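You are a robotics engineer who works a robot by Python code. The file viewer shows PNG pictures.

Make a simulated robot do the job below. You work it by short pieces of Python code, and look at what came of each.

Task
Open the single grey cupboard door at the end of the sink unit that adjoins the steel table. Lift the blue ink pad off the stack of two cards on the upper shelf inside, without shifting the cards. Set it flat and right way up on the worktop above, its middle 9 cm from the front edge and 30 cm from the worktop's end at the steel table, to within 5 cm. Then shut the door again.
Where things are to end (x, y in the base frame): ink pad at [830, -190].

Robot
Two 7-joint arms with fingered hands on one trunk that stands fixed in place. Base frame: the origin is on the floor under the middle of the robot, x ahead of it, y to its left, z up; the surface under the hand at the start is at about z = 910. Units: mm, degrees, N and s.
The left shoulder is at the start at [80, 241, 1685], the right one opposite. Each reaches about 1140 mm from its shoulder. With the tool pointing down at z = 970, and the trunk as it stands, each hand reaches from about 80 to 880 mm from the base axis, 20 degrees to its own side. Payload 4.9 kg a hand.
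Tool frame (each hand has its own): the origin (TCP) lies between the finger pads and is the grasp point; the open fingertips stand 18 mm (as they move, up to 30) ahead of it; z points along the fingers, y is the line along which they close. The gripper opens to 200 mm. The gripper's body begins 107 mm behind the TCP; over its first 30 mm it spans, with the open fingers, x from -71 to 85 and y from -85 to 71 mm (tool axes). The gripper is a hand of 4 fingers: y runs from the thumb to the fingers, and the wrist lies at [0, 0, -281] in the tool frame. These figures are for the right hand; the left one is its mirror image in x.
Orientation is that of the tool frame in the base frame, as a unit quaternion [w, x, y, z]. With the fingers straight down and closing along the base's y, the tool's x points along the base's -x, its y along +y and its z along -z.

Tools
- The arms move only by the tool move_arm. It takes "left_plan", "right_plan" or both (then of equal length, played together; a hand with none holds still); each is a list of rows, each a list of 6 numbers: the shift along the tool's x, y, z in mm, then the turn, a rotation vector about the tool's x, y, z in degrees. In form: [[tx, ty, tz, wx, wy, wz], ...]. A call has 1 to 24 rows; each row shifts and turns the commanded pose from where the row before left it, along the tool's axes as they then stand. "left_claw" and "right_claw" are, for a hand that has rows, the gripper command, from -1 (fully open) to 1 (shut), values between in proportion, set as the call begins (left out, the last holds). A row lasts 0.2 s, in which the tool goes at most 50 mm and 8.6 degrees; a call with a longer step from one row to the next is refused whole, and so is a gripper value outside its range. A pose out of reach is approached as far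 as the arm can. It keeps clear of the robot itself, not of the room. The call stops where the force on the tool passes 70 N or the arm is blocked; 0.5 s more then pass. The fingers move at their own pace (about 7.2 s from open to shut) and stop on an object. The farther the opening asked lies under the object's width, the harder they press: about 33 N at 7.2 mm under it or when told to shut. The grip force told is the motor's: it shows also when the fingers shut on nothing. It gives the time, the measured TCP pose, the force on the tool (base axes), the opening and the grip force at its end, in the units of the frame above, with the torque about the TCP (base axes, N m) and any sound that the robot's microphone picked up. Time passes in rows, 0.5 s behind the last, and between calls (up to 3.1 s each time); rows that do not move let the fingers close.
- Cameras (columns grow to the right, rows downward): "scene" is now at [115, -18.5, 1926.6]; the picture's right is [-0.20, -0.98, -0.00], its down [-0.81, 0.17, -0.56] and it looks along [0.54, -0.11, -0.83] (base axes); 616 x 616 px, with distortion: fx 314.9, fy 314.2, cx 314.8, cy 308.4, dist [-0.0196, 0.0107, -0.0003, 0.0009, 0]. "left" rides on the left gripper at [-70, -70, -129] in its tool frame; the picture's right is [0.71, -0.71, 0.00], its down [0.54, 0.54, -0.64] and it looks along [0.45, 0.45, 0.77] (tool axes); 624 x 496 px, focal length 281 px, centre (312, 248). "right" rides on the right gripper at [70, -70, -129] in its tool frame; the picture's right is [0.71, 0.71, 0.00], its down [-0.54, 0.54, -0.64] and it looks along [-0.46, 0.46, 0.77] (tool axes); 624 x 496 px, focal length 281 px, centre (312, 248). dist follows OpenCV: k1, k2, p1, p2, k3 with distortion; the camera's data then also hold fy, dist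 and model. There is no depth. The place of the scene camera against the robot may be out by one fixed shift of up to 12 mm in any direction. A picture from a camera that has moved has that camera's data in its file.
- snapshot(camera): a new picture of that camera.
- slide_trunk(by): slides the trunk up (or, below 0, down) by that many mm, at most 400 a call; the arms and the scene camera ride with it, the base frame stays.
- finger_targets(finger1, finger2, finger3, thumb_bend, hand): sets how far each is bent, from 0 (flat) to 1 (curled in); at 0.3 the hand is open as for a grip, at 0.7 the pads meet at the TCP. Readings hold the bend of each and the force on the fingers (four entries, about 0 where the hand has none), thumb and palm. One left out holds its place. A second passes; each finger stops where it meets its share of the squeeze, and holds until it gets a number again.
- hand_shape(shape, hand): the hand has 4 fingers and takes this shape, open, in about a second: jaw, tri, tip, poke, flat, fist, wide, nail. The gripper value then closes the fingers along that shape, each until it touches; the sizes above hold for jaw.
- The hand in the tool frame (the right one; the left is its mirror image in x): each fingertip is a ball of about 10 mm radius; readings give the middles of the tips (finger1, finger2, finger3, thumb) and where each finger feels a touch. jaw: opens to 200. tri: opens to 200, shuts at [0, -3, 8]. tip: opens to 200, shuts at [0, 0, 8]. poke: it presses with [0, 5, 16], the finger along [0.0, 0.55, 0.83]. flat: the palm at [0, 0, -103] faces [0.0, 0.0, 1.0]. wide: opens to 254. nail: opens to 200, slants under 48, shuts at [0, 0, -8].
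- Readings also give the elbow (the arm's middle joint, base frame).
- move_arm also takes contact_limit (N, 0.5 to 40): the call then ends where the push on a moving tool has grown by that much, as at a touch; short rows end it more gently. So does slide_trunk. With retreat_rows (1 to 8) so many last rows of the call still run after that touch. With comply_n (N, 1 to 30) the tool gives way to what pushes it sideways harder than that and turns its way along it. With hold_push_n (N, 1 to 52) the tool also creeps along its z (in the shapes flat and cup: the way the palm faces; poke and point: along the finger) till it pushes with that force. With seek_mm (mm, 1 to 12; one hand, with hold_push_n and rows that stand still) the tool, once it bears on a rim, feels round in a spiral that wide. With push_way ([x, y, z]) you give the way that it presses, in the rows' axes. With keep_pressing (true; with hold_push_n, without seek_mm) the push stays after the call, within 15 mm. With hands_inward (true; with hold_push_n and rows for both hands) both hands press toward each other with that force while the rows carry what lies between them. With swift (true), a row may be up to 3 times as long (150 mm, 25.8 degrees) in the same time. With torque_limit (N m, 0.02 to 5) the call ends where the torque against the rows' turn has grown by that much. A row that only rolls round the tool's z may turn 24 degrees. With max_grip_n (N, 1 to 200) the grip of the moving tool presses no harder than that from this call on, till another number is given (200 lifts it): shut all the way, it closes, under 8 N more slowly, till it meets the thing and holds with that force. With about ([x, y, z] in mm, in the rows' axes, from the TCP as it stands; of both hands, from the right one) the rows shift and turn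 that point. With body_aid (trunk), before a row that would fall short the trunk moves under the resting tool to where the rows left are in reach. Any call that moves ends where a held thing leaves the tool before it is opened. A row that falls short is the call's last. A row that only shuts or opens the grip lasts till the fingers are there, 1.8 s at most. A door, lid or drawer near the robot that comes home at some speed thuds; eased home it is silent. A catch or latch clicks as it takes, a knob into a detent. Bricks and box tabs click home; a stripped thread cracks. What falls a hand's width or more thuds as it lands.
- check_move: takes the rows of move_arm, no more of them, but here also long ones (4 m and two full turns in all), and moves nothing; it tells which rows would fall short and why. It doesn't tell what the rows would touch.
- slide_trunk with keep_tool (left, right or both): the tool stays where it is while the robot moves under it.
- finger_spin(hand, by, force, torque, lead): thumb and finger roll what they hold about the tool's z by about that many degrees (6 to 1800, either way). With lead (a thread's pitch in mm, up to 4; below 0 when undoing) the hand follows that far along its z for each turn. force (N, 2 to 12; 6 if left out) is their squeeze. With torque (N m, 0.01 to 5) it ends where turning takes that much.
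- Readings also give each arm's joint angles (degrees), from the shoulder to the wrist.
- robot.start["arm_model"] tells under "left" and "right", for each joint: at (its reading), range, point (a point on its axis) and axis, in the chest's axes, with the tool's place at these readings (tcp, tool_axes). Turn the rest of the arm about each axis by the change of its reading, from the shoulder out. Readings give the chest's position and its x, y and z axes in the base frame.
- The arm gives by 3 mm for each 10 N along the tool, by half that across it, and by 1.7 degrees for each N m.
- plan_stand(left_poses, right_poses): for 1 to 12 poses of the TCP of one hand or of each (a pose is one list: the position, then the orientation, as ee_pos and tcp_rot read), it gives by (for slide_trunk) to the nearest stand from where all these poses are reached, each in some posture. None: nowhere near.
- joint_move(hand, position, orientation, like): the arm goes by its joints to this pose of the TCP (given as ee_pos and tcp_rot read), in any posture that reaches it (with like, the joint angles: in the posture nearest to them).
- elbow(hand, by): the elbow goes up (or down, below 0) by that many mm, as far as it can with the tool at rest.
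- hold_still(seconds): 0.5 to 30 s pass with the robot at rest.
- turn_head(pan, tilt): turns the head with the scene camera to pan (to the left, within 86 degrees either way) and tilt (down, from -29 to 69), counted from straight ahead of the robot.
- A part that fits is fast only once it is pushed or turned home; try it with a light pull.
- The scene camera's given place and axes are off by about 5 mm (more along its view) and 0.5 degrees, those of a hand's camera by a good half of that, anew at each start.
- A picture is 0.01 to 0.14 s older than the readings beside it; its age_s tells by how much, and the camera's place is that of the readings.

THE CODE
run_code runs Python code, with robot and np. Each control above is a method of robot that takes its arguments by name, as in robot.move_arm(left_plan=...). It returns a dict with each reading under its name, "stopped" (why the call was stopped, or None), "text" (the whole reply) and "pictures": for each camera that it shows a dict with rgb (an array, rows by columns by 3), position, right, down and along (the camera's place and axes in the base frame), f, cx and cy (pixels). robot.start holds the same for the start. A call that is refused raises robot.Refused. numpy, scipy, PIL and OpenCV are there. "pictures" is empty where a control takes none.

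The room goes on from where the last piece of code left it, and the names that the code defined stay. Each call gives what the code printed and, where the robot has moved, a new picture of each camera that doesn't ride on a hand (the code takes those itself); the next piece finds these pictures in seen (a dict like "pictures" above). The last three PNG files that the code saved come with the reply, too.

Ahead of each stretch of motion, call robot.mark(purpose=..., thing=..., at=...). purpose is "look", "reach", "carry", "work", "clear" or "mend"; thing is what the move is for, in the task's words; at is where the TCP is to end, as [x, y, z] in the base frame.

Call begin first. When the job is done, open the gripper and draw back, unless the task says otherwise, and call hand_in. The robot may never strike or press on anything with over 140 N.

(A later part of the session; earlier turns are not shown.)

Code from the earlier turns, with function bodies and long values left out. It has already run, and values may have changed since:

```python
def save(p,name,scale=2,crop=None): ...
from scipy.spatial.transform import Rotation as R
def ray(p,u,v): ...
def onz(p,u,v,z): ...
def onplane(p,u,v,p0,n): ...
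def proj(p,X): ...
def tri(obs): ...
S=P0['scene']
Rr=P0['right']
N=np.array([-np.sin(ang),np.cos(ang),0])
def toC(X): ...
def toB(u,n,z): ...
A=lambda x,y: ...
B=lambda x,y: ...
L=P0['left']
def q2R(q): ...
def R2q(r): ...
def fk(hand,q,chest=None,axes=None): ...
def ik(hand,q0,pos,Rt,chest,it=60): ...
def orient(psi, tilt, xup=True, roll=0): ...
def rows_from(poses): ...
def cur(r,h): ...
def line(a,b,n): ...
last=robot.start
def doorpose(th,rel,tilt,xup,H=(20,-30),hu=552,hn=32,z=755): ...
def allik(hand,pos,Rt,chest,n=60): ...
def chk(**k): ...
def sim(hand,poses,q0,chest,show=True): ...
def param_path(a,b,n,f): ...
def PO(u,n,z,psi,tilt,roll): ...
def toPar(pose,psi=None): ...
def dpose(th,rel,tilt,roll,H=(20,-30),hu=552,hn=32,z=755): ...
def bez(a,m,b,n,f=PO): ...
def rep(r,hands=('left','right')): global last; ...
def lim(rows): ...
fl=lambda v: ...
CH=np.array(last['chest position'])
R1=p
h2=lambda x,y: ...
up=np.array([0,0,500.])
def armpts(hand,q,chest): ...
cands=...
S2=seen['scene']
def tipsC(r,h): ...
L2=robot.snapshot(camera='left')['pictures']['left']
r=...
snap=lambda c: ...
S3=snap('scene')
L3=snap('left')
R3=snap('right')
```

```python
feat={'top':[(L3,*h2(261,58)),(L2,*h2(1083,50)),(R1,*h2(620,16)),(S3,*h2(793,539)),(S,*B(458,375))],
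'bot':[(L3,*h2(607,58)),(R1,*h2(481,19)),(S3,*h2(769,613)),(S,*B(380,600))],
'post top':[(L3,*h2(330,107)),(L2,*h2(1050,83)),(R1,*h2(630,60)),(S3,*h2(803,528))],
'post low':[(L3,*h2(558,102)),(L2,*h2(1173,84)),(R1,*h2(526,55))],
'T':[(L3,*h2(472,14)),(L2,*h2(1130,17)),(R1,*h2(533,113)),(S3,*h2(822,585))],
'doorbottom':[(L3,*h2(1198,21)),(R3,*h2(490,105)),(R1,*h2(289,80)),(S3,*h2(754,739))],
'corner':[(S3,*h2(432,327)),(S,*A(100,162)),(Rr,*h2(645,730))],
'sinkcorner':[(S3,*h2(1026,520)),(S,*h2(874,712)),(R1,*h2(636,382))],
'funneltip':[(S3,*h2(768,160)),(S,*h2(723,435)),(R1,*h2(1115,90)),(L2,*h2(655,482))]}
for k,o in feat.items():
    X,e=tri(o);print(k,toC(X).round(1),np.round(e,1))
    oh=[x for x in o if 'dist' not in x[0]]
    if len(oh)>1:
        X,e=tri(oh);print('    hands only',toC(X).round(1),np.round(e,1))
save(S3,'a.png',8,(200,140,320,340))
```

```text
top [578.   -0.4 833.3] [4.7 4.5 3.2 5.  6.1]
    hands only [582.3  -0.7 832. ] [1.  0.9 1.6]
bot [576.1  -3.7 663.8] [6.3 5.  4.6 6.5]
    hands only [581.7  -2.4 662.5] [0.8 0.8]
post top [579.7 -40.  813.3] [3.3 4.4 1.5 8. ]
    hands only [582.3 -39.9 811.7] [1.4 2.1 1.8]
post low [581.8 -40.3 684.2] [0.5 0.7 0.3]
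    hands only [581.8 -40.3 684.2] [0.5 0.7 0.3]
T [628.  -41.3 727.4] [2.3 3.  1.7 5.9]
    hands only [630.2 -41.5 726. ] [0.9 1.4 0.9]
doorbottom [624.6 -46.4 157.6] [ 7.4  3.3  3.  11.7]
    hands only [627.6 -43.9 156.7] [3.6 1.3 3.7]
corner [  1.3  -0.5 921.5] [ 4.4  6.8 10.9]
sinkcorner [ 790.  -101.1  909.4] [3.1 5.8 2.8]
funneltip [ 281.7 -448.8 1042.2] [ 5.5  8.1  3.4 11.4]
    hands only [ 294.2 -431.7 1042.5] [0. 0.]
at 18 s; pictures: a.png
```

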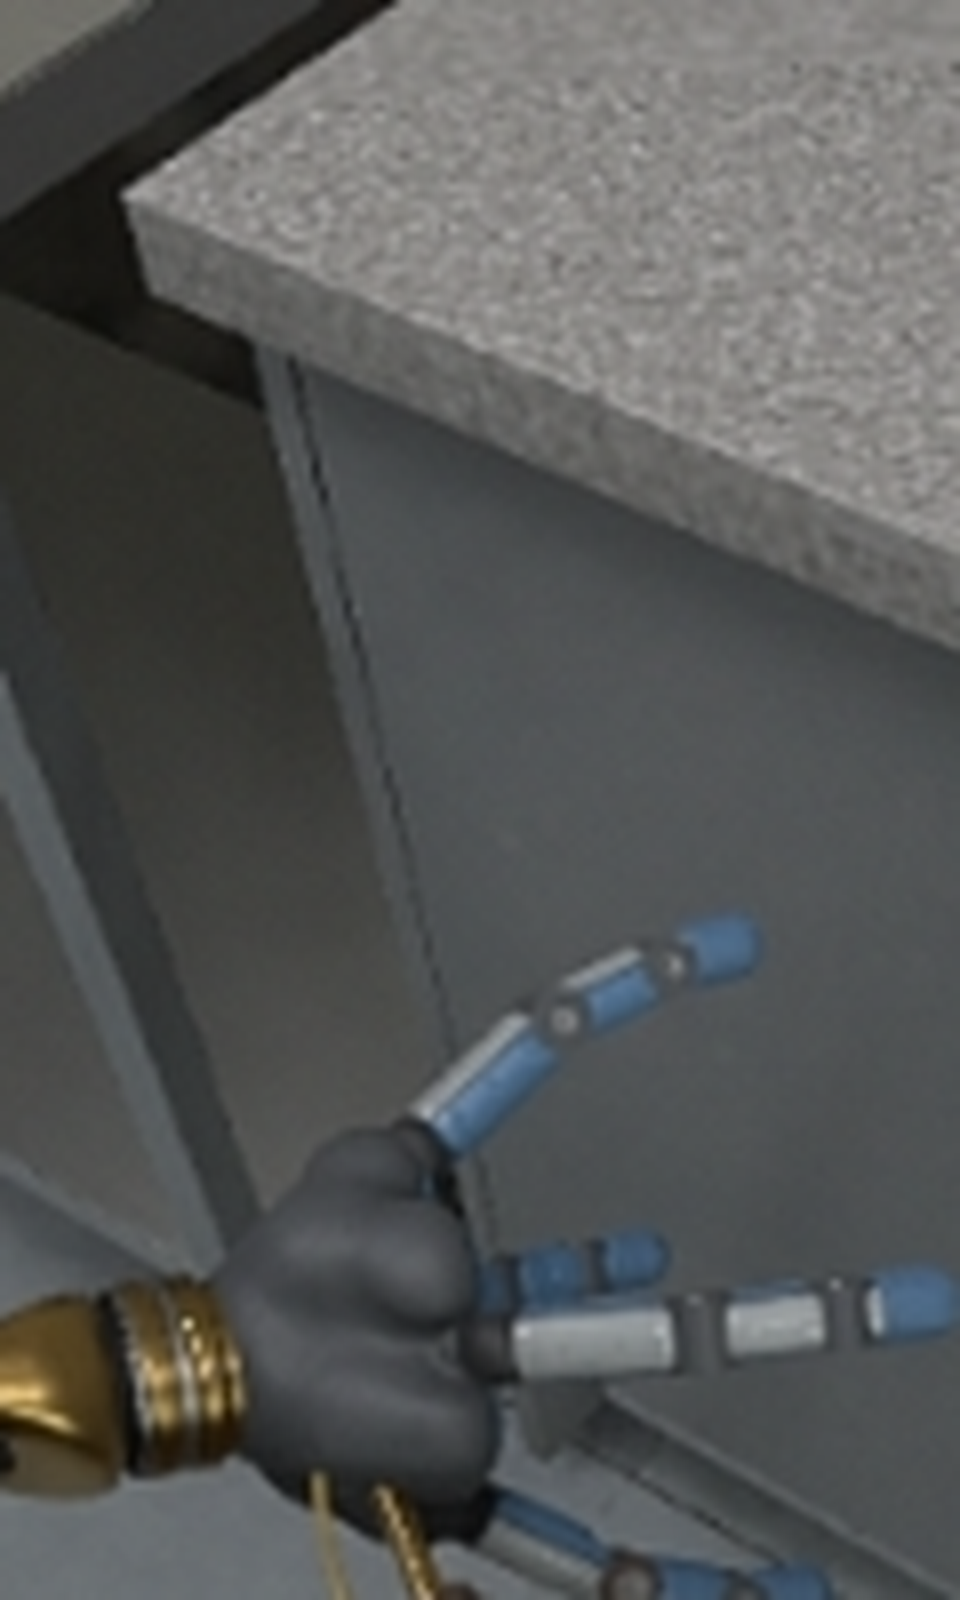

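```python
from scipy.optimize import least_squares
def corr(p,x):
    q=dict(p);M=np.stack([p['right'],p['down'],p['along']],1)
    M2=M@R.from_rotvec(np.radians(x[3:6])).as_matrix()
    q['position']=np.array(p['position'])+M@x[:3];q['right'],q['down'],q['along']=M2.T
    return q
def which(p): return 0 if 'dist' in p else (1 if any(p is z for z in (L,L2,L3)) else 2)
def tipsB(r,h):
    p,r_=cur(r,h);return p+r_.apply(np.array(r[h+'_fingertips']))
tl=tipsB(last,'left');tr=tipsB(last,'right')
print(proj(S3,tl)*2+1,proj(S3,tr)*2+1,proj(L3,tl)*2+1,proj(R3,tr)*2+1)
known=[(S3,tl[0],h2(632,605)),(S3,tl[1],h2(583,516)),(S3,tl[2],h2(560,594)),(S3,tl[3],h2(600,678)),(S3,tr[1],h2(921,750)),(S3,tr[3],h2(841,834)),
(L3,tl[1],h2(424,618)),(L3,tl[2],h2(822,618)),(R3,tr[1],h2(785,579)),(R3,tr[2],h2(485,580))]
def resid(x):
    X=x.reshape(3,6);out=[]
    for k,o in feat.items():
        oo=[(corr(p,X[which(p)]),u,v) for p,u,v in o if not (k=='corner' and p is Rr)]
        P_,_=tri(oo)
        for p,u,v in oo: out+=list((proj(p,P_)[0]-[u,v])/0.7)
    for p,P_,uv in known: out+=list((proj(corr(p,X[which(p)]),P_)[0]-uv)/(0.8 if which(p)==0 else 2))
    out+=list(X[0]/[8,8,10,.5,.5,.5])+list(X[1]/[2,2,3,.3,.3,.3])+list(X[2]/[2,2,3,.3,.3,.3])
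    return np.array(out)
sol=least_squares(resid,np.zeros(18),loss='soft_l1');CAL=sol.x.reshape(3,6);print(CAL,np.sqrt(np.mean(sol.fun**2)))
for k,o in feat.items():
    X,e=tri([(corr(p,CAL[which(p)]),u,v) for p,u,v in o if not (k=='corner' and p is Rr)]);print(k,toC(X).round(1),np.round(e,1))
S3c=corr(S3,CAL[0]);A8=lambda x,y:(200+x/8-.5,140+y/8-.5)
for xy in [(292,368),(325,500),(398,800),(448,1030),(253,348),(330,690)]: print(toC(onplane(S3c,*A8(*xy),toB(0,-40.5,0),N)))
for xy in [(432,327),(840,508),(1230,682)]: print('edge',toC(onz(S3c,*h2(*xy),910)))
```

```text
[[635.797 612.174]
 [588.242 524.876]
 [566.082 601.295]
 [606.111 684.221]] [[844.901 766.362]
 [922.525 757.451]
 [922.228 830.697]
 [846.024 839.516]] [[256.544 154.476]
 [427.728 617.509]
 [828.546 616.219]
 [996.656 149.413]] [[850.864 268.845]
 [773.62  575.379]
 [472.084 575.842]
 [399.263 267.159]]
[[ 2.307  0.454  7.32  -0.598  0.282  0.082]
 [ 2.049 -0.924 -1.4   -0.136  0.044  0.193]
 [-2.733 -0.839  0.493  0.008 -0.285  0.11 ]] 0.8093344759432555
top [582.3   1.8 828.4] [0.4 0.7 1.6 1.  2.3]
bot [582.2  -0.2 659.7] [0.5 0.1 1.6 1.5]
post top [582.  -38.7 808.4] [0.7 1.5 0.3 1.5]
post low [581.5 -38.6 680.4] [0.9 0.7 1.4]
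T [630.4 -40.1 722. ] [0.7 0.5 0.9 0.8]
doorbottom [627.9 -43.6 151. ] [3.3 2.  0.3 5.2]
corner [  9.1  -4.  911. ] [0.6 0.6]
sinkcorner [795.2 -88.8 912.3] [2.9 1.7 1.5]
funneltip [ 290.2 -440.8 1035.9] [1.3 1.4 0.5 1.6]
[ 30.817 -40.5   825.515]
[ 32.119 -40.5   765.223]
[ 34.224 -40.5   601.298]
[ 31.729 -40.5   439.613]
[ 11.617 -40.5   826.936]
[  6.925 -40.5   653.314]
edge [  8.188  -5.592 910.   ]
edge [620.268   6.123 910.   ]
edge [1005.428   13.034  910.   ]
at 18 s; pictures: none, as the robot has not moved
```

```python
BAR=toB(582,0,744)
def gpose(bar,psi,tilt,depth=3,roll=45):
    r_=orient(psi,tilt,False,roll);return bar+r_.apply([0,0,depth]),r_
pre=gpose(BAR,5,12,-55)
a=toPar(cur(last,'left'));b=toPar(pre);m=(a+b)/2;m[0]=540;m[1]=135;m[2]=762
ps=bez(a,m,b,16);ps[0]=cur(last,'left')
rows=rows_from(ps);print(lim(rows),b)
HG=np.array([33,-45.])
def barat(th,H=None,B0=None):
    H=HG if H is None else H;b=toC(BAR if B0 is None else B0);v=b[:2]-H;t=np.radians(th)
    return toB(H[0]+v[0]*np.cos(t)-v[1]*np.sin(t),H[1]+v[0]*np.sin(t)+v[1]*np.cos(t),b[2])
arc=[gpose(barat(th),5+th*(45/80),12) for th in range(0,81,10)]
c=chk(left_plan=rows_from(ps[::2]+arc));print(c)
if 'every' in c:
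    robot.mark(purpose='reach',thing='handle of the grey cupboard door',at=fl(gpose(BAR,5,12)[0]))
    r=robot.move_arm(left_plan=rows,left_claw=0.4);rep(r,['left'])
    L4=snap('left');S4=snap('scene');save(L4,'l.png');save(S4,'s.png',6,(300,220,460,400))
```

```text
(np.float64(20.7), np.float64(1.8)) [577.311  53.593 755.435   5.     12.     45.   ]
every row is in reach
stopped None clock 22.2 chest [1.6, 0.0, 1184.8] {}
left par [576.8  54.3 753.4   5.3  11.9  45.3] F [0.0, 0.2, 0.3] T [-0.01, 0.0, -0.01] w 60.3 g 0.1
   q [-55.3, -4.7, 6.3, 110.8, 2.0, -28.0, 43.3] elbowC [523. 735. 736.] elbowB [85.7, 237.3, 735.9]
   tips [[-38.3, 0.4, 7.4], [0.4, 39.9, 6.9], [39.0, 0.5, 7.9], [-0.2, -40.1, 8.1]] bend [0.58, 0.58, 0.58, 0.58] ff [0.0, 0.0, 0.1, 0.0, 0.0, 0.0]
at 22 s; pictures: scene, l.png, s.png
```

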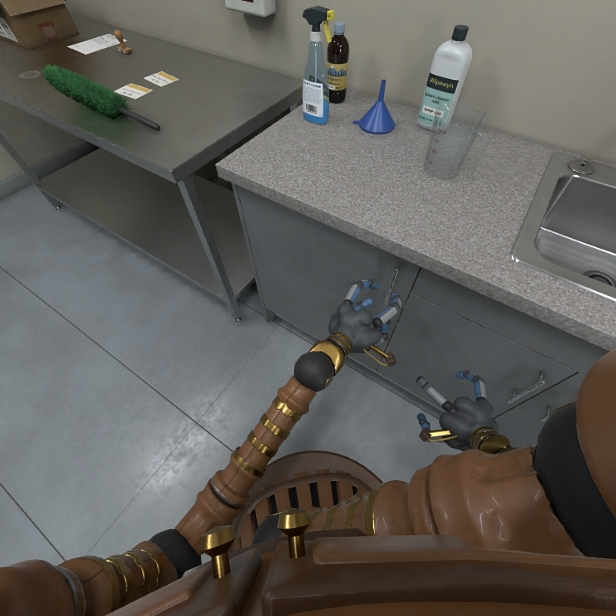

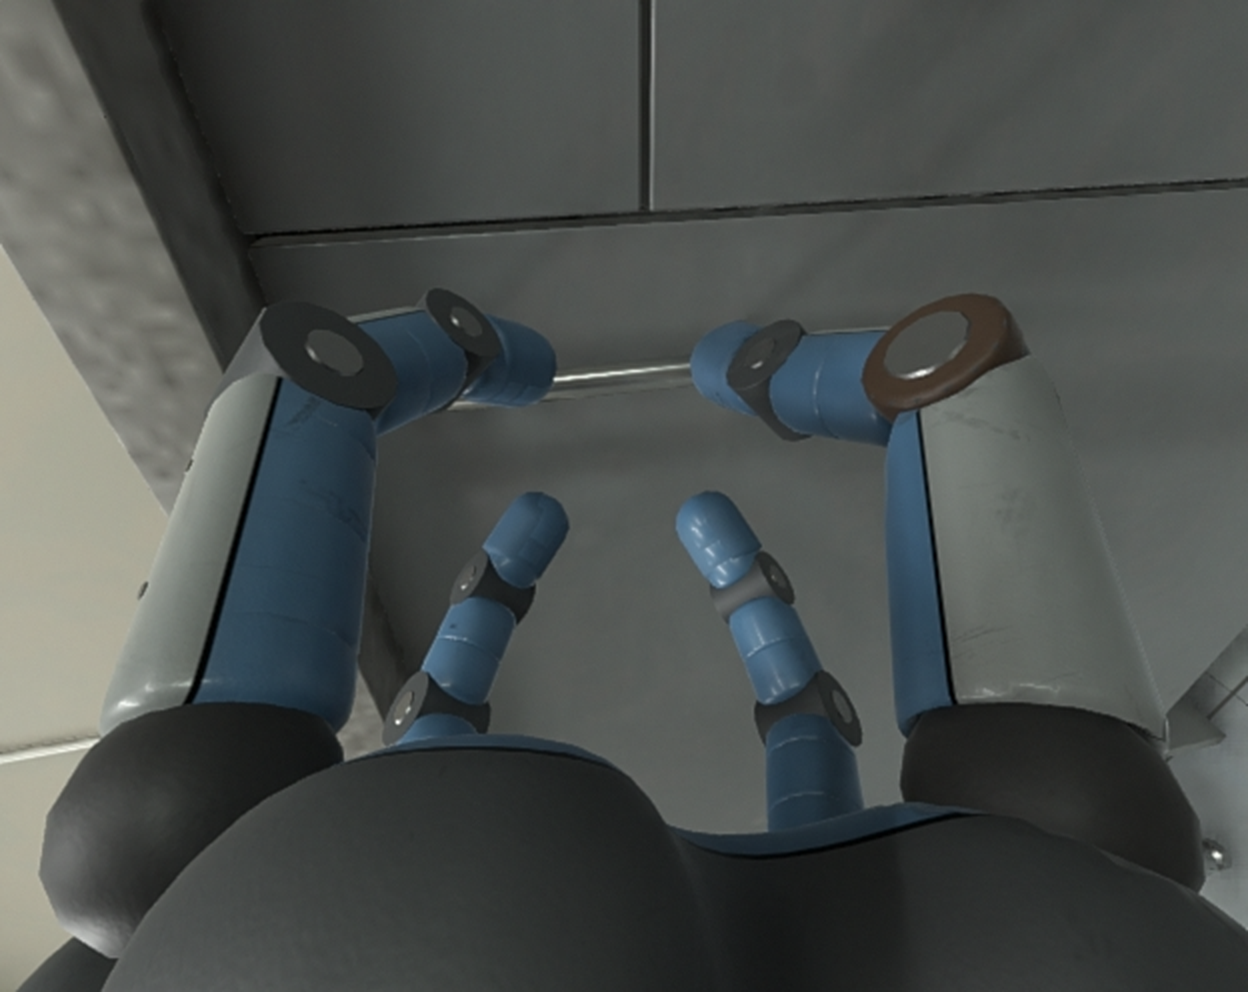

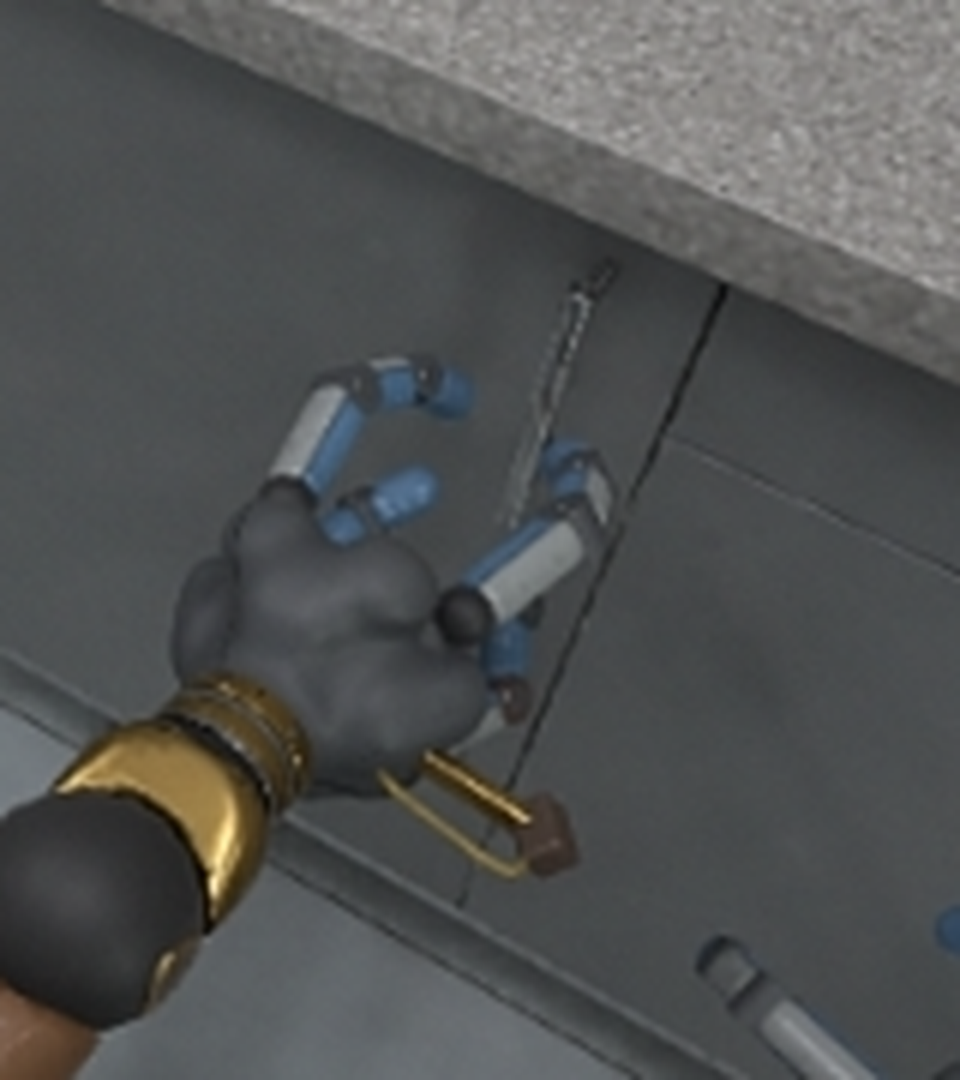

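```python
L4c=corr(L4,CAL[1])
print(proj(L4c,[toB(582,0,744),toB(582,0,730),toB(630.4,-40,722)])*2+1)
print(proj(L4,[toB(582,0,744),toB(582,0,730),toB(630.4,-40,722)])*2+1)
print(toC(onplane(L4c,*h2(625,381),toB(0,0,0),N)))
print(toC(tri([(L4c,*h2(645,216)),(corr(L3,CAL[1]),*h2(472,14))])[0]))
print(toC(onplane(L4c,*h2(250,243),toB(0,-40,0),N)))
# finger joints in tool frame (left finger2 lies in plane x=0, finger1 in y=0)
def intool(p,uv,pose,axis):
    n=pose[1].apply(np.eye(3)[axis]);X=onplane(p,*uv,pose[0],n);return pose[1].inv().apply(X-pose[0])
for xy in [(540,520),(492,588),(437,715)]: print(intool(L4c,h2(*xy),cur(last,'left'),0))
```

```text
[[615.476 376.146]
 [652.595 372.225]
 [647.807 209.434]]
[[621.889 374.157]
 [659.195 370.369]
 [654.758 206.858]]
[579.711  -0.    740.489]
[628.49  -38.611 722.94 ]
[627.298 -40.    862.754]
[ 0.    37.84   6.833]
[ 0.    59.498 -9.335]
[  0.     74.34  -47.675]
at 22 s; pictures: none, as the robot has not moved
```

```python
BAR=toB(581,0.5,744)
cmdL=ps[-1]
g=gpose(BAR,5,12,3)
rows=rows_from(line(cur(last,'left'),g,6))
r=robot.move_arm(left_plan=rows,left_claw=0.5,contact_limit=10);rep(r,['left'])
if r['stopped'] is None:
    r=robot.move_arm(left_plan=[[0]*6]*2,left_claw=1);rep(r,['left']);print(r['text'])
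L5=snap('left');S5=snap('scene');save(L5,'l.png');save(S5,'s.png',6,(300,220,460,400))
```

```text
stopped None clock 24.9 chest [1.8, 0.4, 1184.9] {}
left par [582.2  -0.8 742.4   4.6  11.8  45.2] F [0.8, -0.3, 0.7] T [-0.01, 0.0, -0.02] w 49.9 g 0.1
   q [-54.9, 2.1, 6.0, 102.2, 1.2, -26.1, 43.4] elbowC [532. 683. 739.] elbowB [116.1, 194.4, 739.3]
   tips [[-34.0, -0.1, 7.9], [0.0, 34.2, 8.1], [33.4, -0.3, 7.6], [-0.1, -35.4, 7.8]] bend [0.6, 0.6, 0.6, 0.6] ff [0.0, 0.0, 0.1, 0.0, 0.0, 0.1]
stopped None clock 27.6 chest [1.9, 0.4, 1185.0] {}
left par [582.1  -0.9 742.3   4.6  11.8  45.2] F [2.4, -1.7, 0.0] T [0.0, -0.01, 0.02] w 8.3 g 29.3
   q [-54.9, 2.2, 6.1, 102.1, 1.2, -26.1, 43.4] elbowC [532. 683. 739.] elbowB [116.1, 194.4, 739.3]
   tips [[-10.2, -1.3, 9.5], [1.3, 11.3, 8.5], [16.3, 1.7, 9.1], [-0.4, -17.0, 7.6]] bend [0.69, 0.69, 0.67, 0.67] ff [0.0, 0.1, 2.8, 0.1, 1.3, 0.0]
clock: 27.6
left_ee_pos: [567.2, -322.4, 742.3]
left_tcp_rot: [0.63, 0.57, 0.527, -0.023]
left_contact_force: [2.4, -1.7, 0.0]
left_mean force: [0.83, -0.66, 0.11]
left_wrist_torque: [0.0, -0.01, 0.02]
left_width: 8.3
left_grasp_force: 29.3
left_shape: jaw
left_bend: [0.69, 0.69, 0.67, 0.67]
left_finger forces: [0.0, 0.1, 2.8, 0.1, 1.3, 0.0]
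left_fingertips: [[-10.2, -1.3, 9.5], [1.3, 11.3, 8.5], [16.3, 1.7, 9.1], [-0.4, -17.0, 7.6]]
left_touch: [-, -, [12.1, -2.3, 4.6], [4.4, -12.7, 4.3]]
left_joint angles: [-54.9, 2.2, 6.1, 102.1, 1.2, -26.1, 43.4]
left_elbow: [116.1, 194.4, 739.3]
right_ee_pos: [296.7, -401.5, 602.3]
right_tcp_rot: [0.161, 0.868, 0.318, 0.345]
right_contact_force: [-0.8, -0.1, 0.7]
right_mean force: [0.02, 0.01, 0.04]
right_wrist_torque: [-0.03, 0.01, 0.0]
right_width: 129.7
right_grasp_force: 0.0
right_shape: jaw
right_bend: [0.44, 0.44, 0.44, 0.44]
right_finger forces: [0.0, 0.1, 0.0, 0.0, 0.0, 0.1]
right_fingertips: [[75.0, 0.1, 8.4], [0.1, 74.6, 7.5], [-76.1, -0.7, 8.0], [0.4, -75.1, 8.2]]
right_joint angles: [88.4, -42.2, -2.2, 134.5, 43.0, -85.9, -37.7]
right_elbow: [74.3, 26.1, 825.0]
left joints allow a turn about the tool's z of: [210.0, -130.0]
trunk travel left (down, up): [-202.0, 638.0]
chest position: [1.9, 0.4, 1185.0]
chest axes: [[1.0, 0.0001, -0.0017], [-0.0001, 1.0, 0.0005], [0.0017, -0.0005, 1.0]]
head pan, tilt: [-11.7, 56.1]
at 28 s; pictures: scene, l.png, s.png
```

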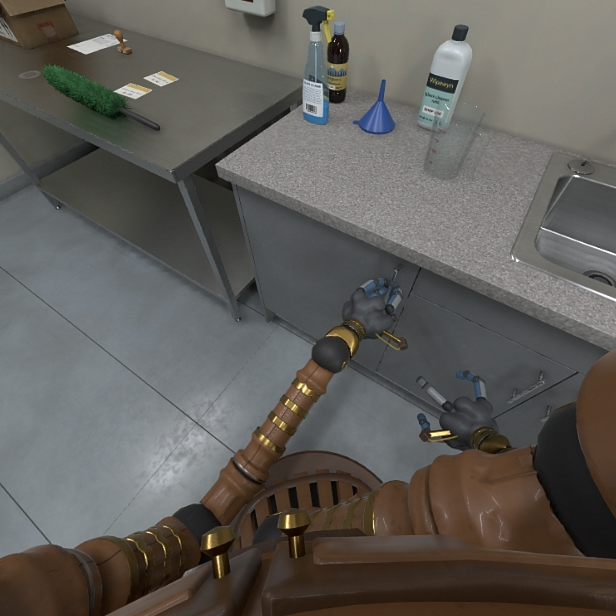

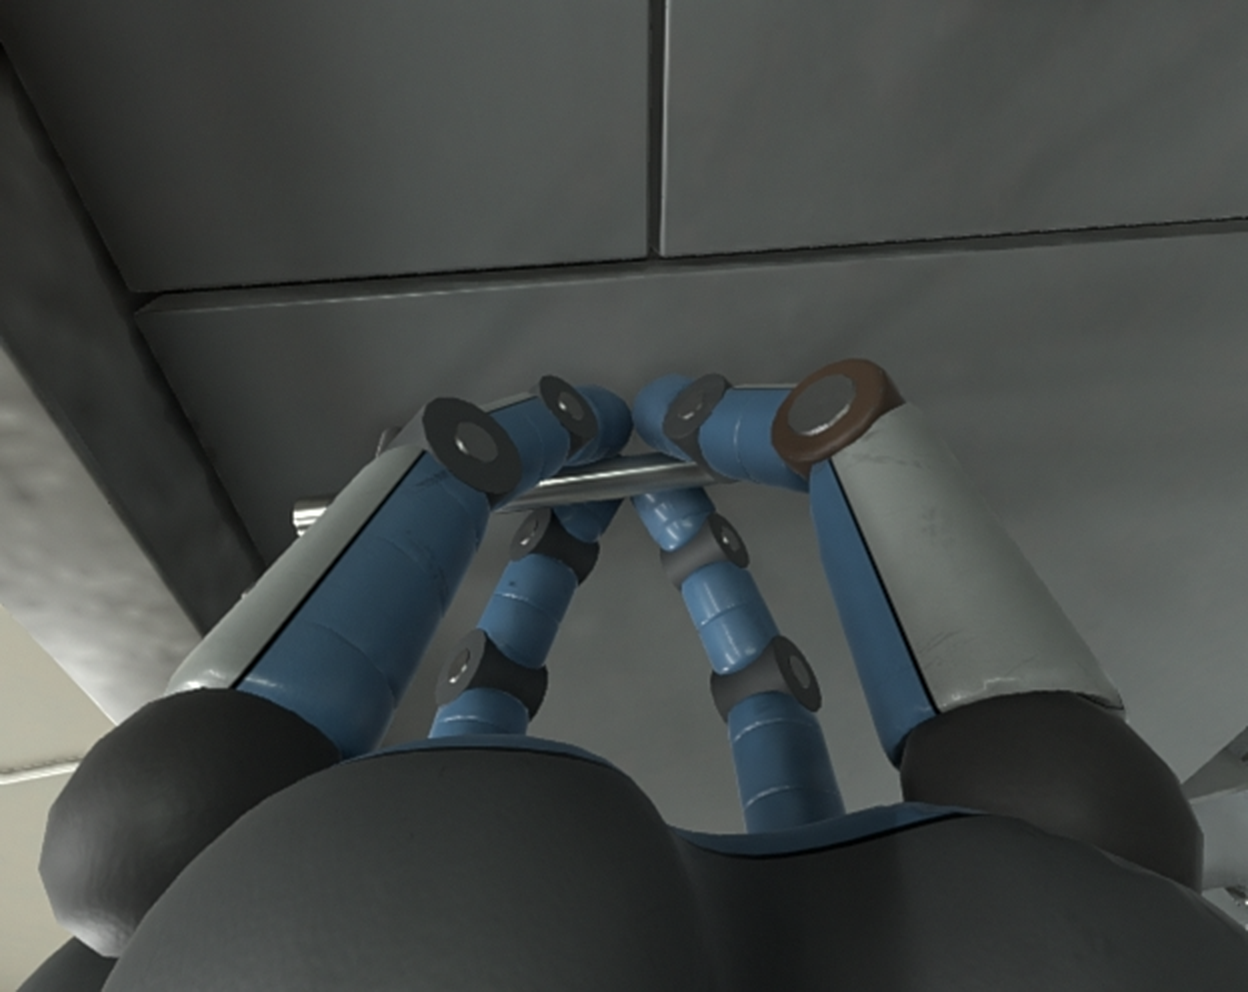

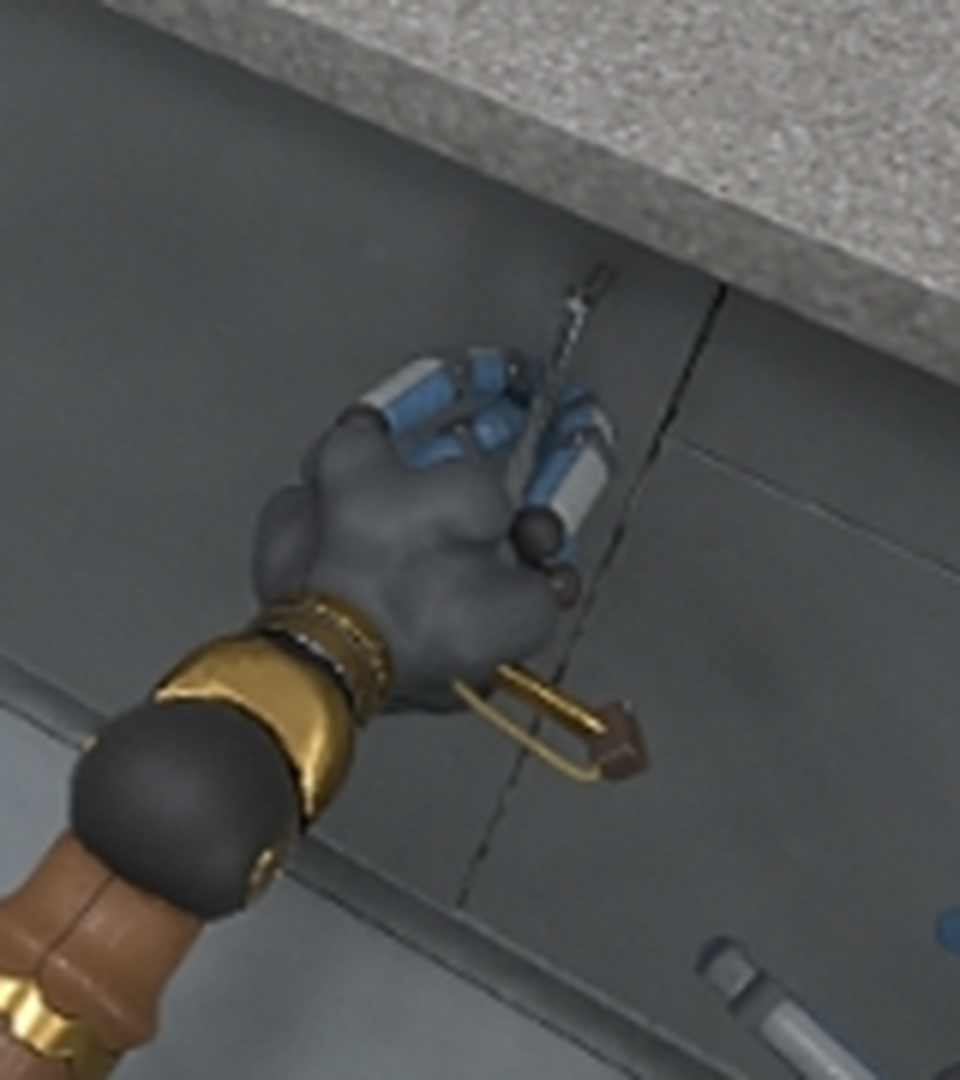

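```python
def ease(n,acc=5,dec=7):
    v=np.array([min(1,(i+0.6)/acc,(n-i-0.5)/dec) for i in range(n)]);return np.r_[0,np.cumsum(v)/v.sum()]
T0=cur(last,'left');BAR0=T0[0]-T0[1].apply([0,0,5]);print(toC(BAR0))
def doorhand(th): return gpose(barat(th,B0=BAR0),4.6+th*(46/80),11.8,5,45.2)
ps=[doorhand(80*t) for t in ease(24)];ps[0]=T0
rows=rows_from(ps);print(lim(rows));c=chk(left_plan=rows);print(c)
if 'every' in c:
    robot.mark(purpose='work',thing='grey cupboard door',at=fl(ps[-1][0]))
    r=robot.move_arm(left_plan=rows,comply_n=10);rep(r);print(toPar(ps[-1]));print([l for l in r['text'].split('\n') if 'touch' in l or 'sound' in l or 'micro' in l])
    L6=snap('left');S6=snap('scene');save(L6,'l.png');save(S6,'s.png')
```

```text
[581.708   3.966 743.326]
(np.float64(42.5), np.float64(2.5))
every row is in reach
stopped stopped in row 15 (left hand): the held thing left the tool; the commanded pose is now the measured one clock 30.9 chest [1.4, -0.9, 1184.7] {}
left par [379.9 380.3 745.   31.1  12.1  45. ] F [1.4, -0.5, -1.2] T [0.04, -0.01, -0.02] w 11.6 g 31.5
   q [-60.4, -39.5, 48.3, 121.7, 102.2, -56.4, -33.8] elbowC [420. 985. 825.] elbowB [-19.3, 486.0, 824.7]
   tips [[-5.2, -2.2, 5.9], [1.1, 7.6, 6.2], [8.6, -1.9, 5.8], [0.1, -13.0, 5.0]] bend [0.71, 0.71, 0.71, 0.67] ff [0.0, 0.0, 0.1, 0.0, 0.0, 0.0]
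right par [828.8 135.1 602.4 -39.8  45.1 135. ] F [-0.9, -0.9, 0.3] T [0.04, 0.02, 0.05] w 129.7 g 0.2
   q [88.4, -42.1, -2.3, 134.5, 43.0, -85.9, -37.7] elbowC [681. 596. 826.] elbowB [73.2, 27.4, 825.5]
   tips [[75.0, 0.1, 8.4], [0.1, 74.6, 7.5], [-76.1, -0.7, 8.0], [0.4, -75.1, 8.2]] bend [0.44, 0.44, 0.44, 0.44] ff [0.0, 0.0, 0.0, 0.0, 0.0, 0.0]
[ 83.842 500.768 742.303  50.6    11.8    45.2  ]
[]
at 31 s; pictures: scene, l.png, s.png
```

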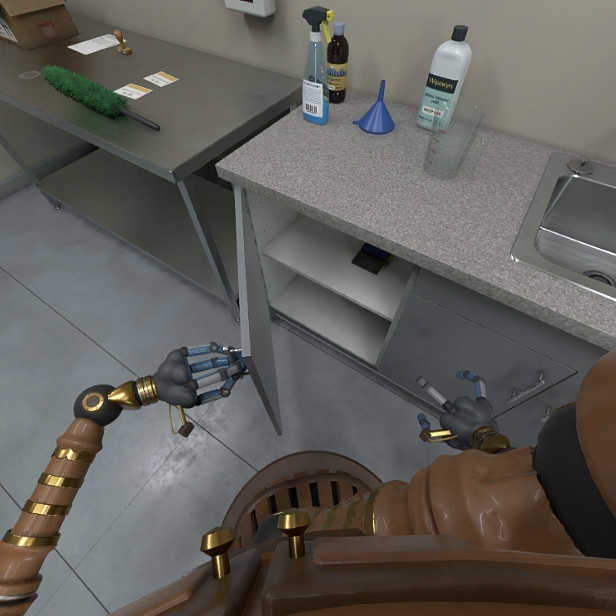

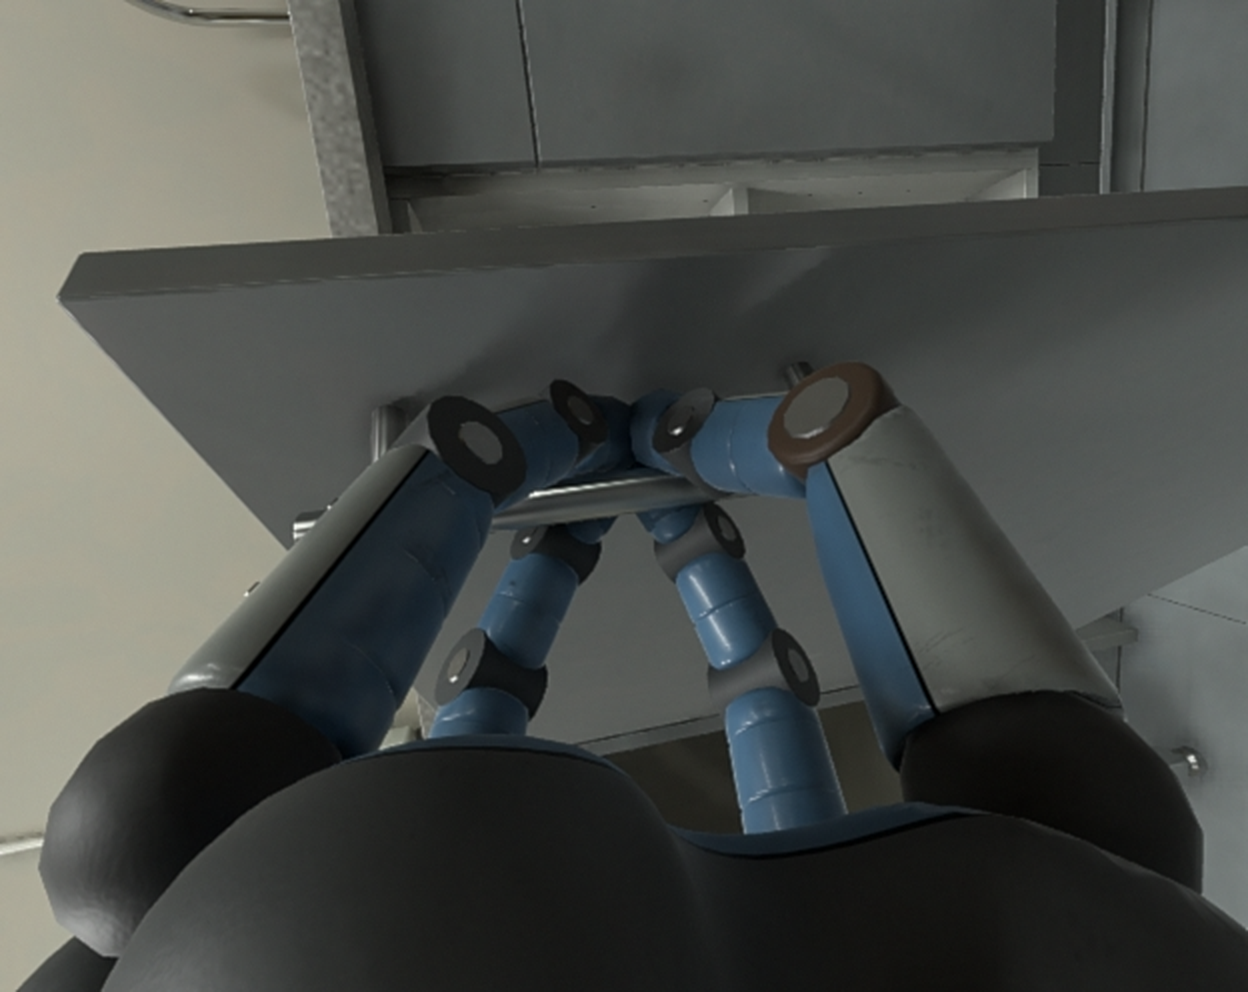

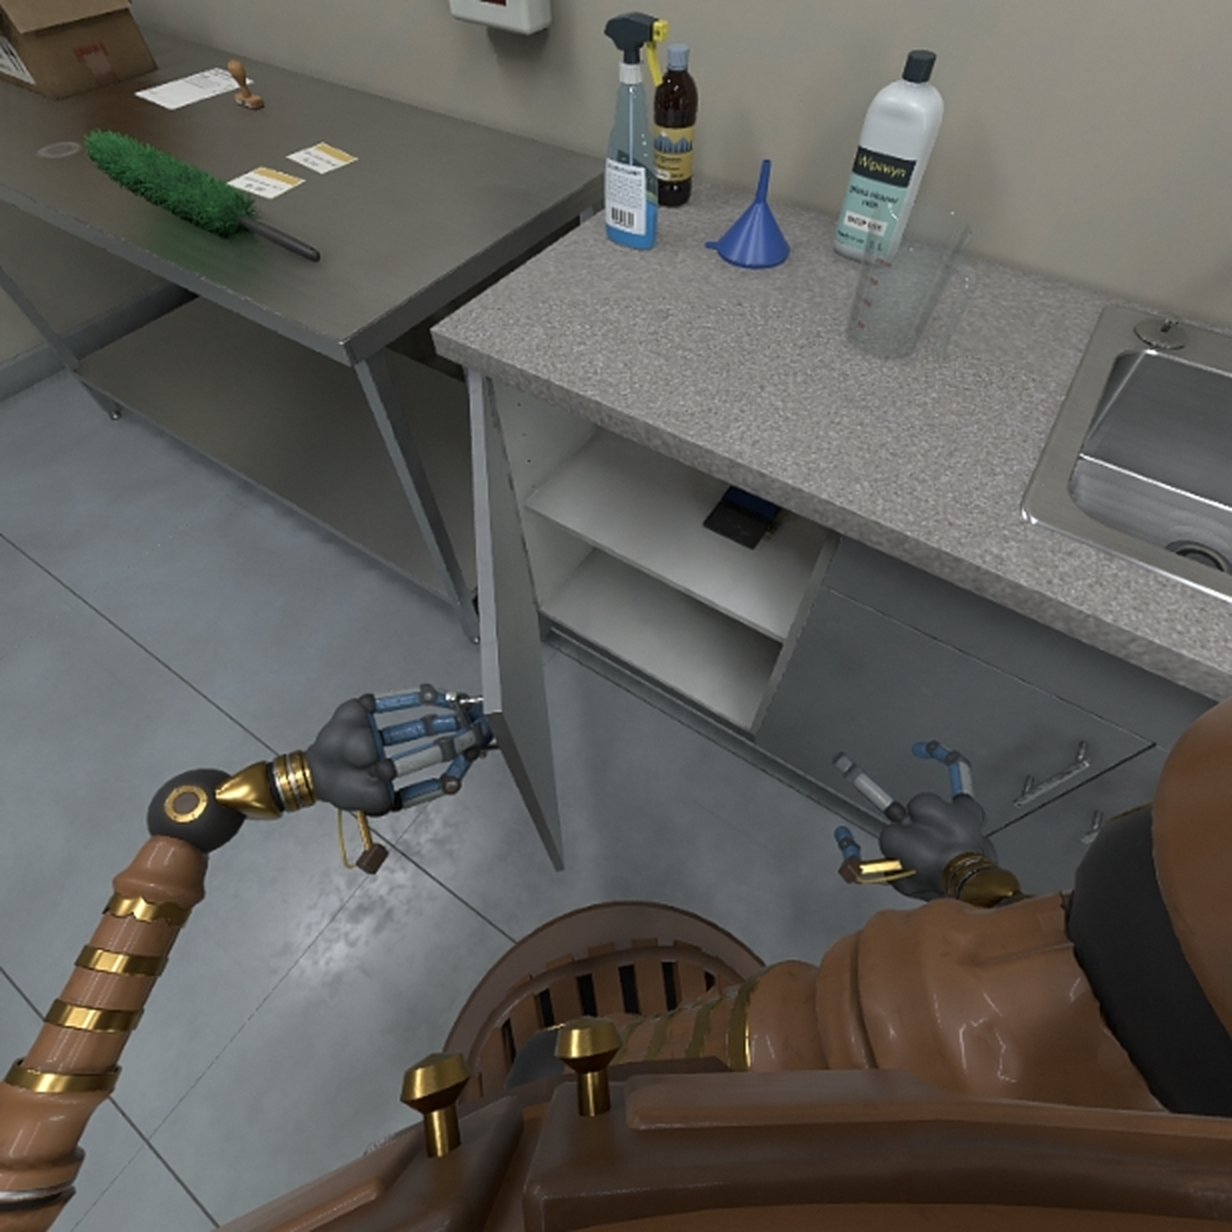

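```python
def thof(pose):
    b=toC(pose[0]-pose[1].apply([0,0,5]))[:2]-HG;b0=toC(BAR0)[:2]-HG
    return np.degrees(np.arctan2(b[1],b[0])-np.arctan2(b0[1],b0[0])),np.linalg.norm(b)-np.linalg.norm(b0)
th0,dr=thof(cur(last,'left'));print(th0,dr)
ps=[doorhand(th0+(80-th0)*t) for t in ease(14,3,6)];ps[0]=cur(last,'left')
rows=rows_from(ps);print(lim(rows));c=chk(left_plan=rows);print(c)
def bright(p,name,scale,crop=None,g=0.55):
    q=dict(p);q['rgb']=(255*(p['rgb']/255.)**g).astype(np.uint8);save(q,name,scale,crop)
if 'every' in c:
    r=robot.move_arm(left_plan=rows,comply_n=10);rep(r);print(thof(cur(last,'left')))
    L7=snap('left');S7=snap('scene');save(L7,'l.png');bright(S7,'s.png',12,(330,220,420,300))
```

```text
46.18059906089406 -0.4199043845824235
(np.float64(33.8), np.float64(2.0))
every row is in reach
stopped stopped in row 14 (left hand): the held thing left the tool; the commanded pose is now the measured one clock 34.8 chest [2.2, 2.8, 1184.8] {}
left par [ 82.4 502.7 742.5  50.8  11.7  45.3] F [1.3, -1.4, 0.3] T [-0.01, -0.02, -0.02] w 10.9 g 20.8
   q [-101.9, -50.7, 94.0, 68.1, 127.5, -100.4, -58.8] elbowC [210. 898. 902.] elbowB [190.0, 573.7, 901.5]
   tips [[-7.1, -2.3, 7.0], [1.5, 10.5, 7.1], [8.8, -2.4, 5.5], [0.1, -13.0, 5.0]] bend [0.71, 0.7, 0.71, 0.67] ff [0.0, 0.1, 0.1, 0.0, 0.1, 0.0]
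right par [827.8 137.1 601.8 -39.7  45.1 134.8] F [0.6, 0.9, 0.3] T [-0.02, 0.0, 0.02] w 129.7 g 0.1
   q [88.4, -42.1, -2.1, 134.4, 43.1, -86.0, -37.7] elbowC [681. 596. 826.] elbowB [73.2, 27.4, 825.5]
   tips [[75.0, 0.1, 8.4], [0.1, 74.6, 7.5], [-76.1, -0.7, 8.0], [0.4, -75.1, 8.2]] bend [0.44, 0.44, 0.44, 0.44] ff [0.1, 0.1, 0.0, 0.2, 0.0, 0.0]
(np.float64(80.16383214756061), np.float64(1.788816366179276))
at 36 s; pictures: scene, l.png, s.png
```

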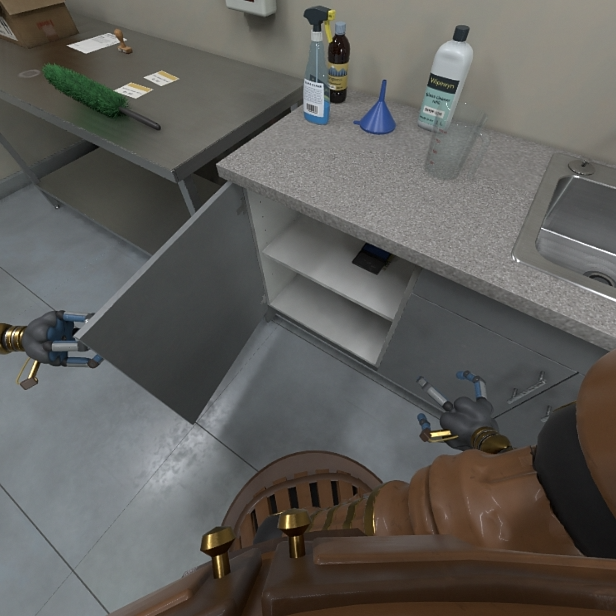

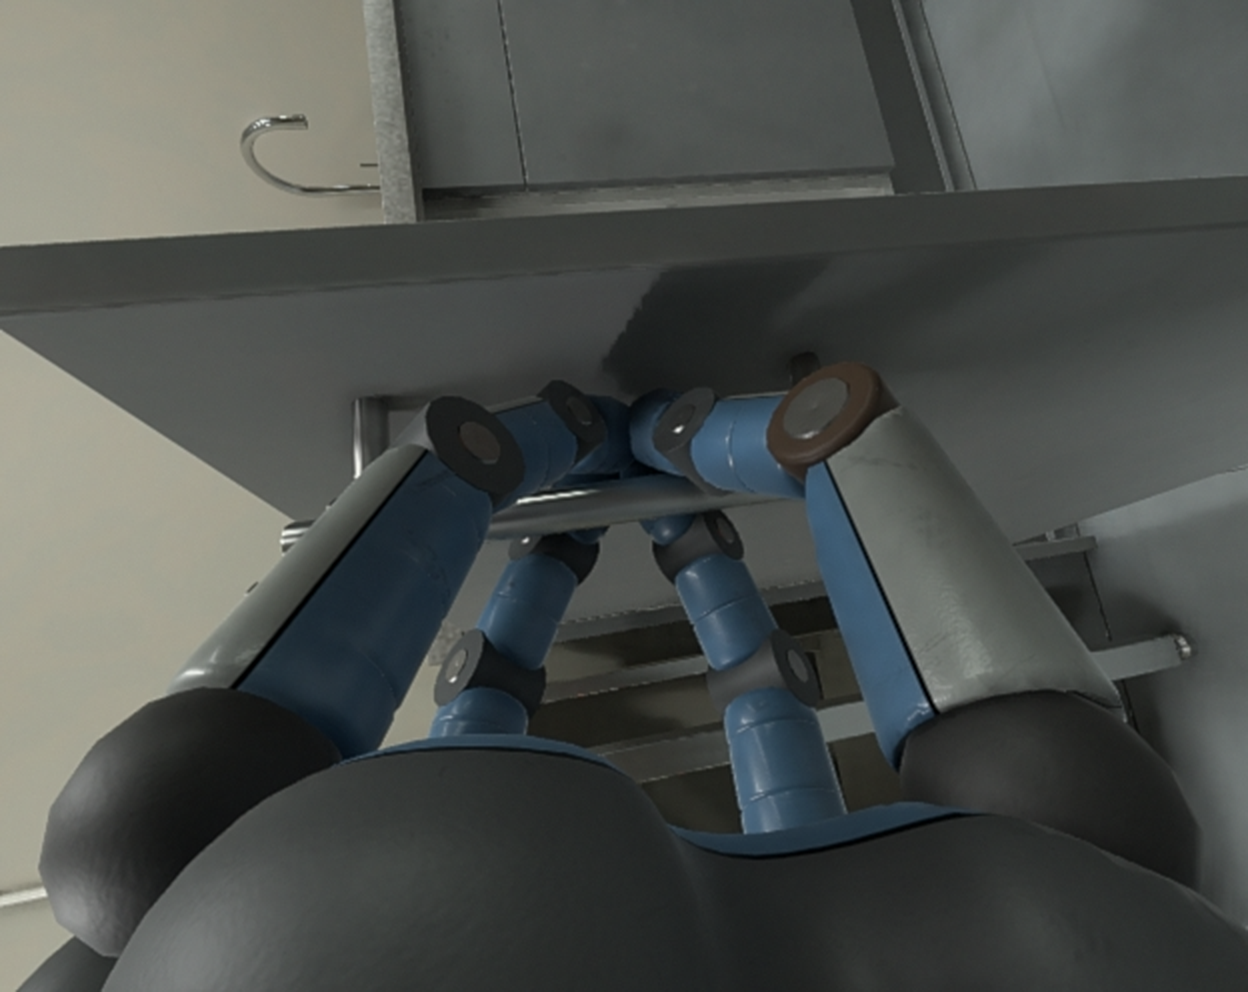

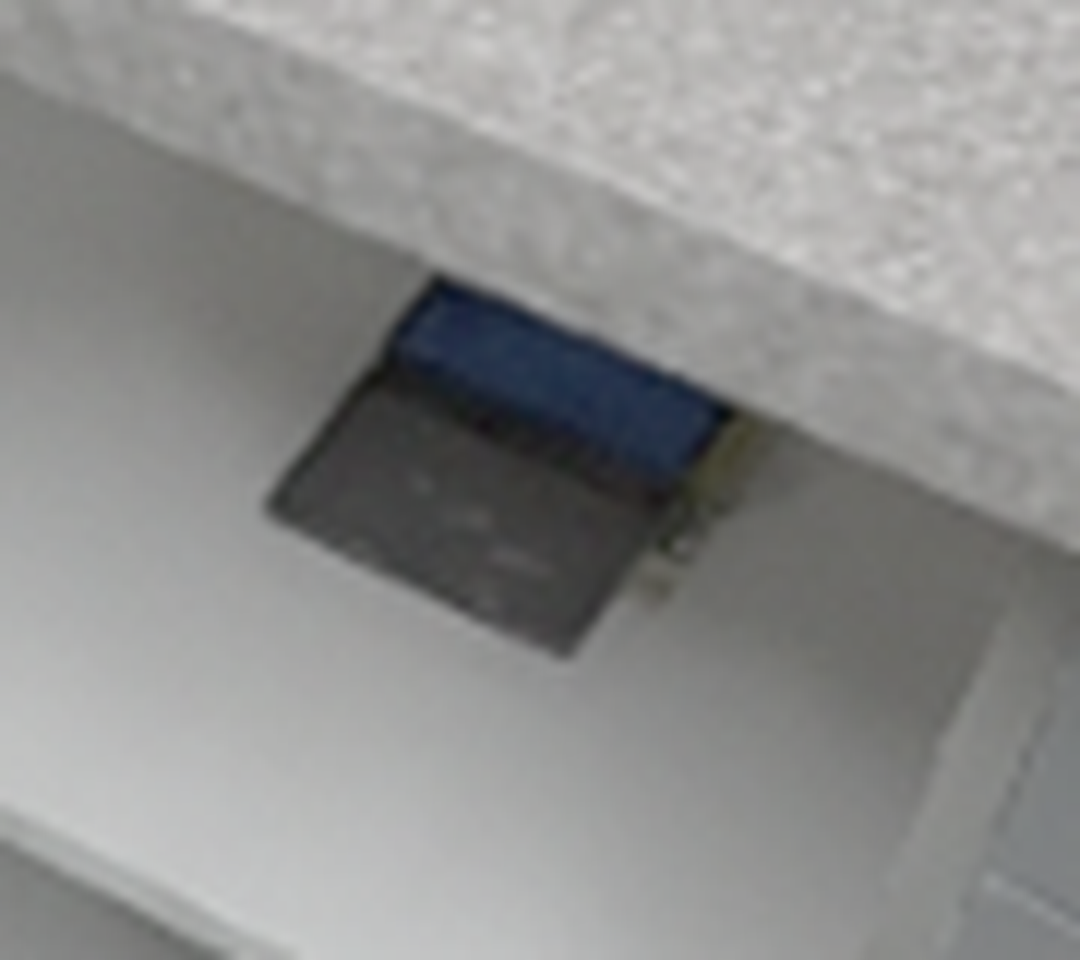

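```python
S6c=corr(S6,CAL[0]);L6c=corr(L6,CAL[1]);S7c=corr(S7,CAL[0])
def avg(c,n=8):
    ps=[snap(c) for _ in range(n)];p=dict(ps[-1]);p['rgb']=np.mean([x['rgb'].astype(float) for x in ps],0).round().astype(np.uint8);return p
bright(L6,'a.png',8,(310,70,430,120));bright(S7,'b.png',6,(250,190,430,380))
X,e=tri([(L6c,*h2(734,186)),(S6c,*h2(786,636))]);print(toC(X),e)
D=lambda x,y:(330+x/12-.5,220+y/12-.5)
for z in [515,530]:
    print(z,[toC(onz(S7c,*D(*xy),z)).round(0) for xy in [(265,510),(568,660),(672,505),(385,362),(437,278),(738,410),(655,600),(770,425)]])
    print([toC(onz(S6c,*h2(*xy),z)).round(0) for xy in [(527,502),(786,636)]])
```

```text
[609.326 -77.714 512.952] [2.4131790642527036, 2.4131790642526716]
515 [array([ 368., -220.,  515.]), array([ 477., -217.,  515.]), array([ 476., -293.,  515.]), array([ 370., -298.,  515.]), array([ 366., -341.,  515.]), array([ 476., -342.,  515.]), array([ 489., -254.,  515.]), array([ 487., -341.,  515.])]
[array([ 49., -84., 515.]), array([607., -78., 515.])]
530 [array([ 373., -207.,  530.]), array([ 480., -205.,  530.]), array([ 479., -279.,  530.]), array([ 375., -284.,  530.]), array([ 371., -326.,  530.]), array([ 479., -327.,  530.]), array([ 492., -241.,  530.]), array([ 491., -327.,  530.])]
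[array([ 60., -74., 530.]), array([609., -68., 530.])]
at 36 s; pictures: a.png, b.png
```

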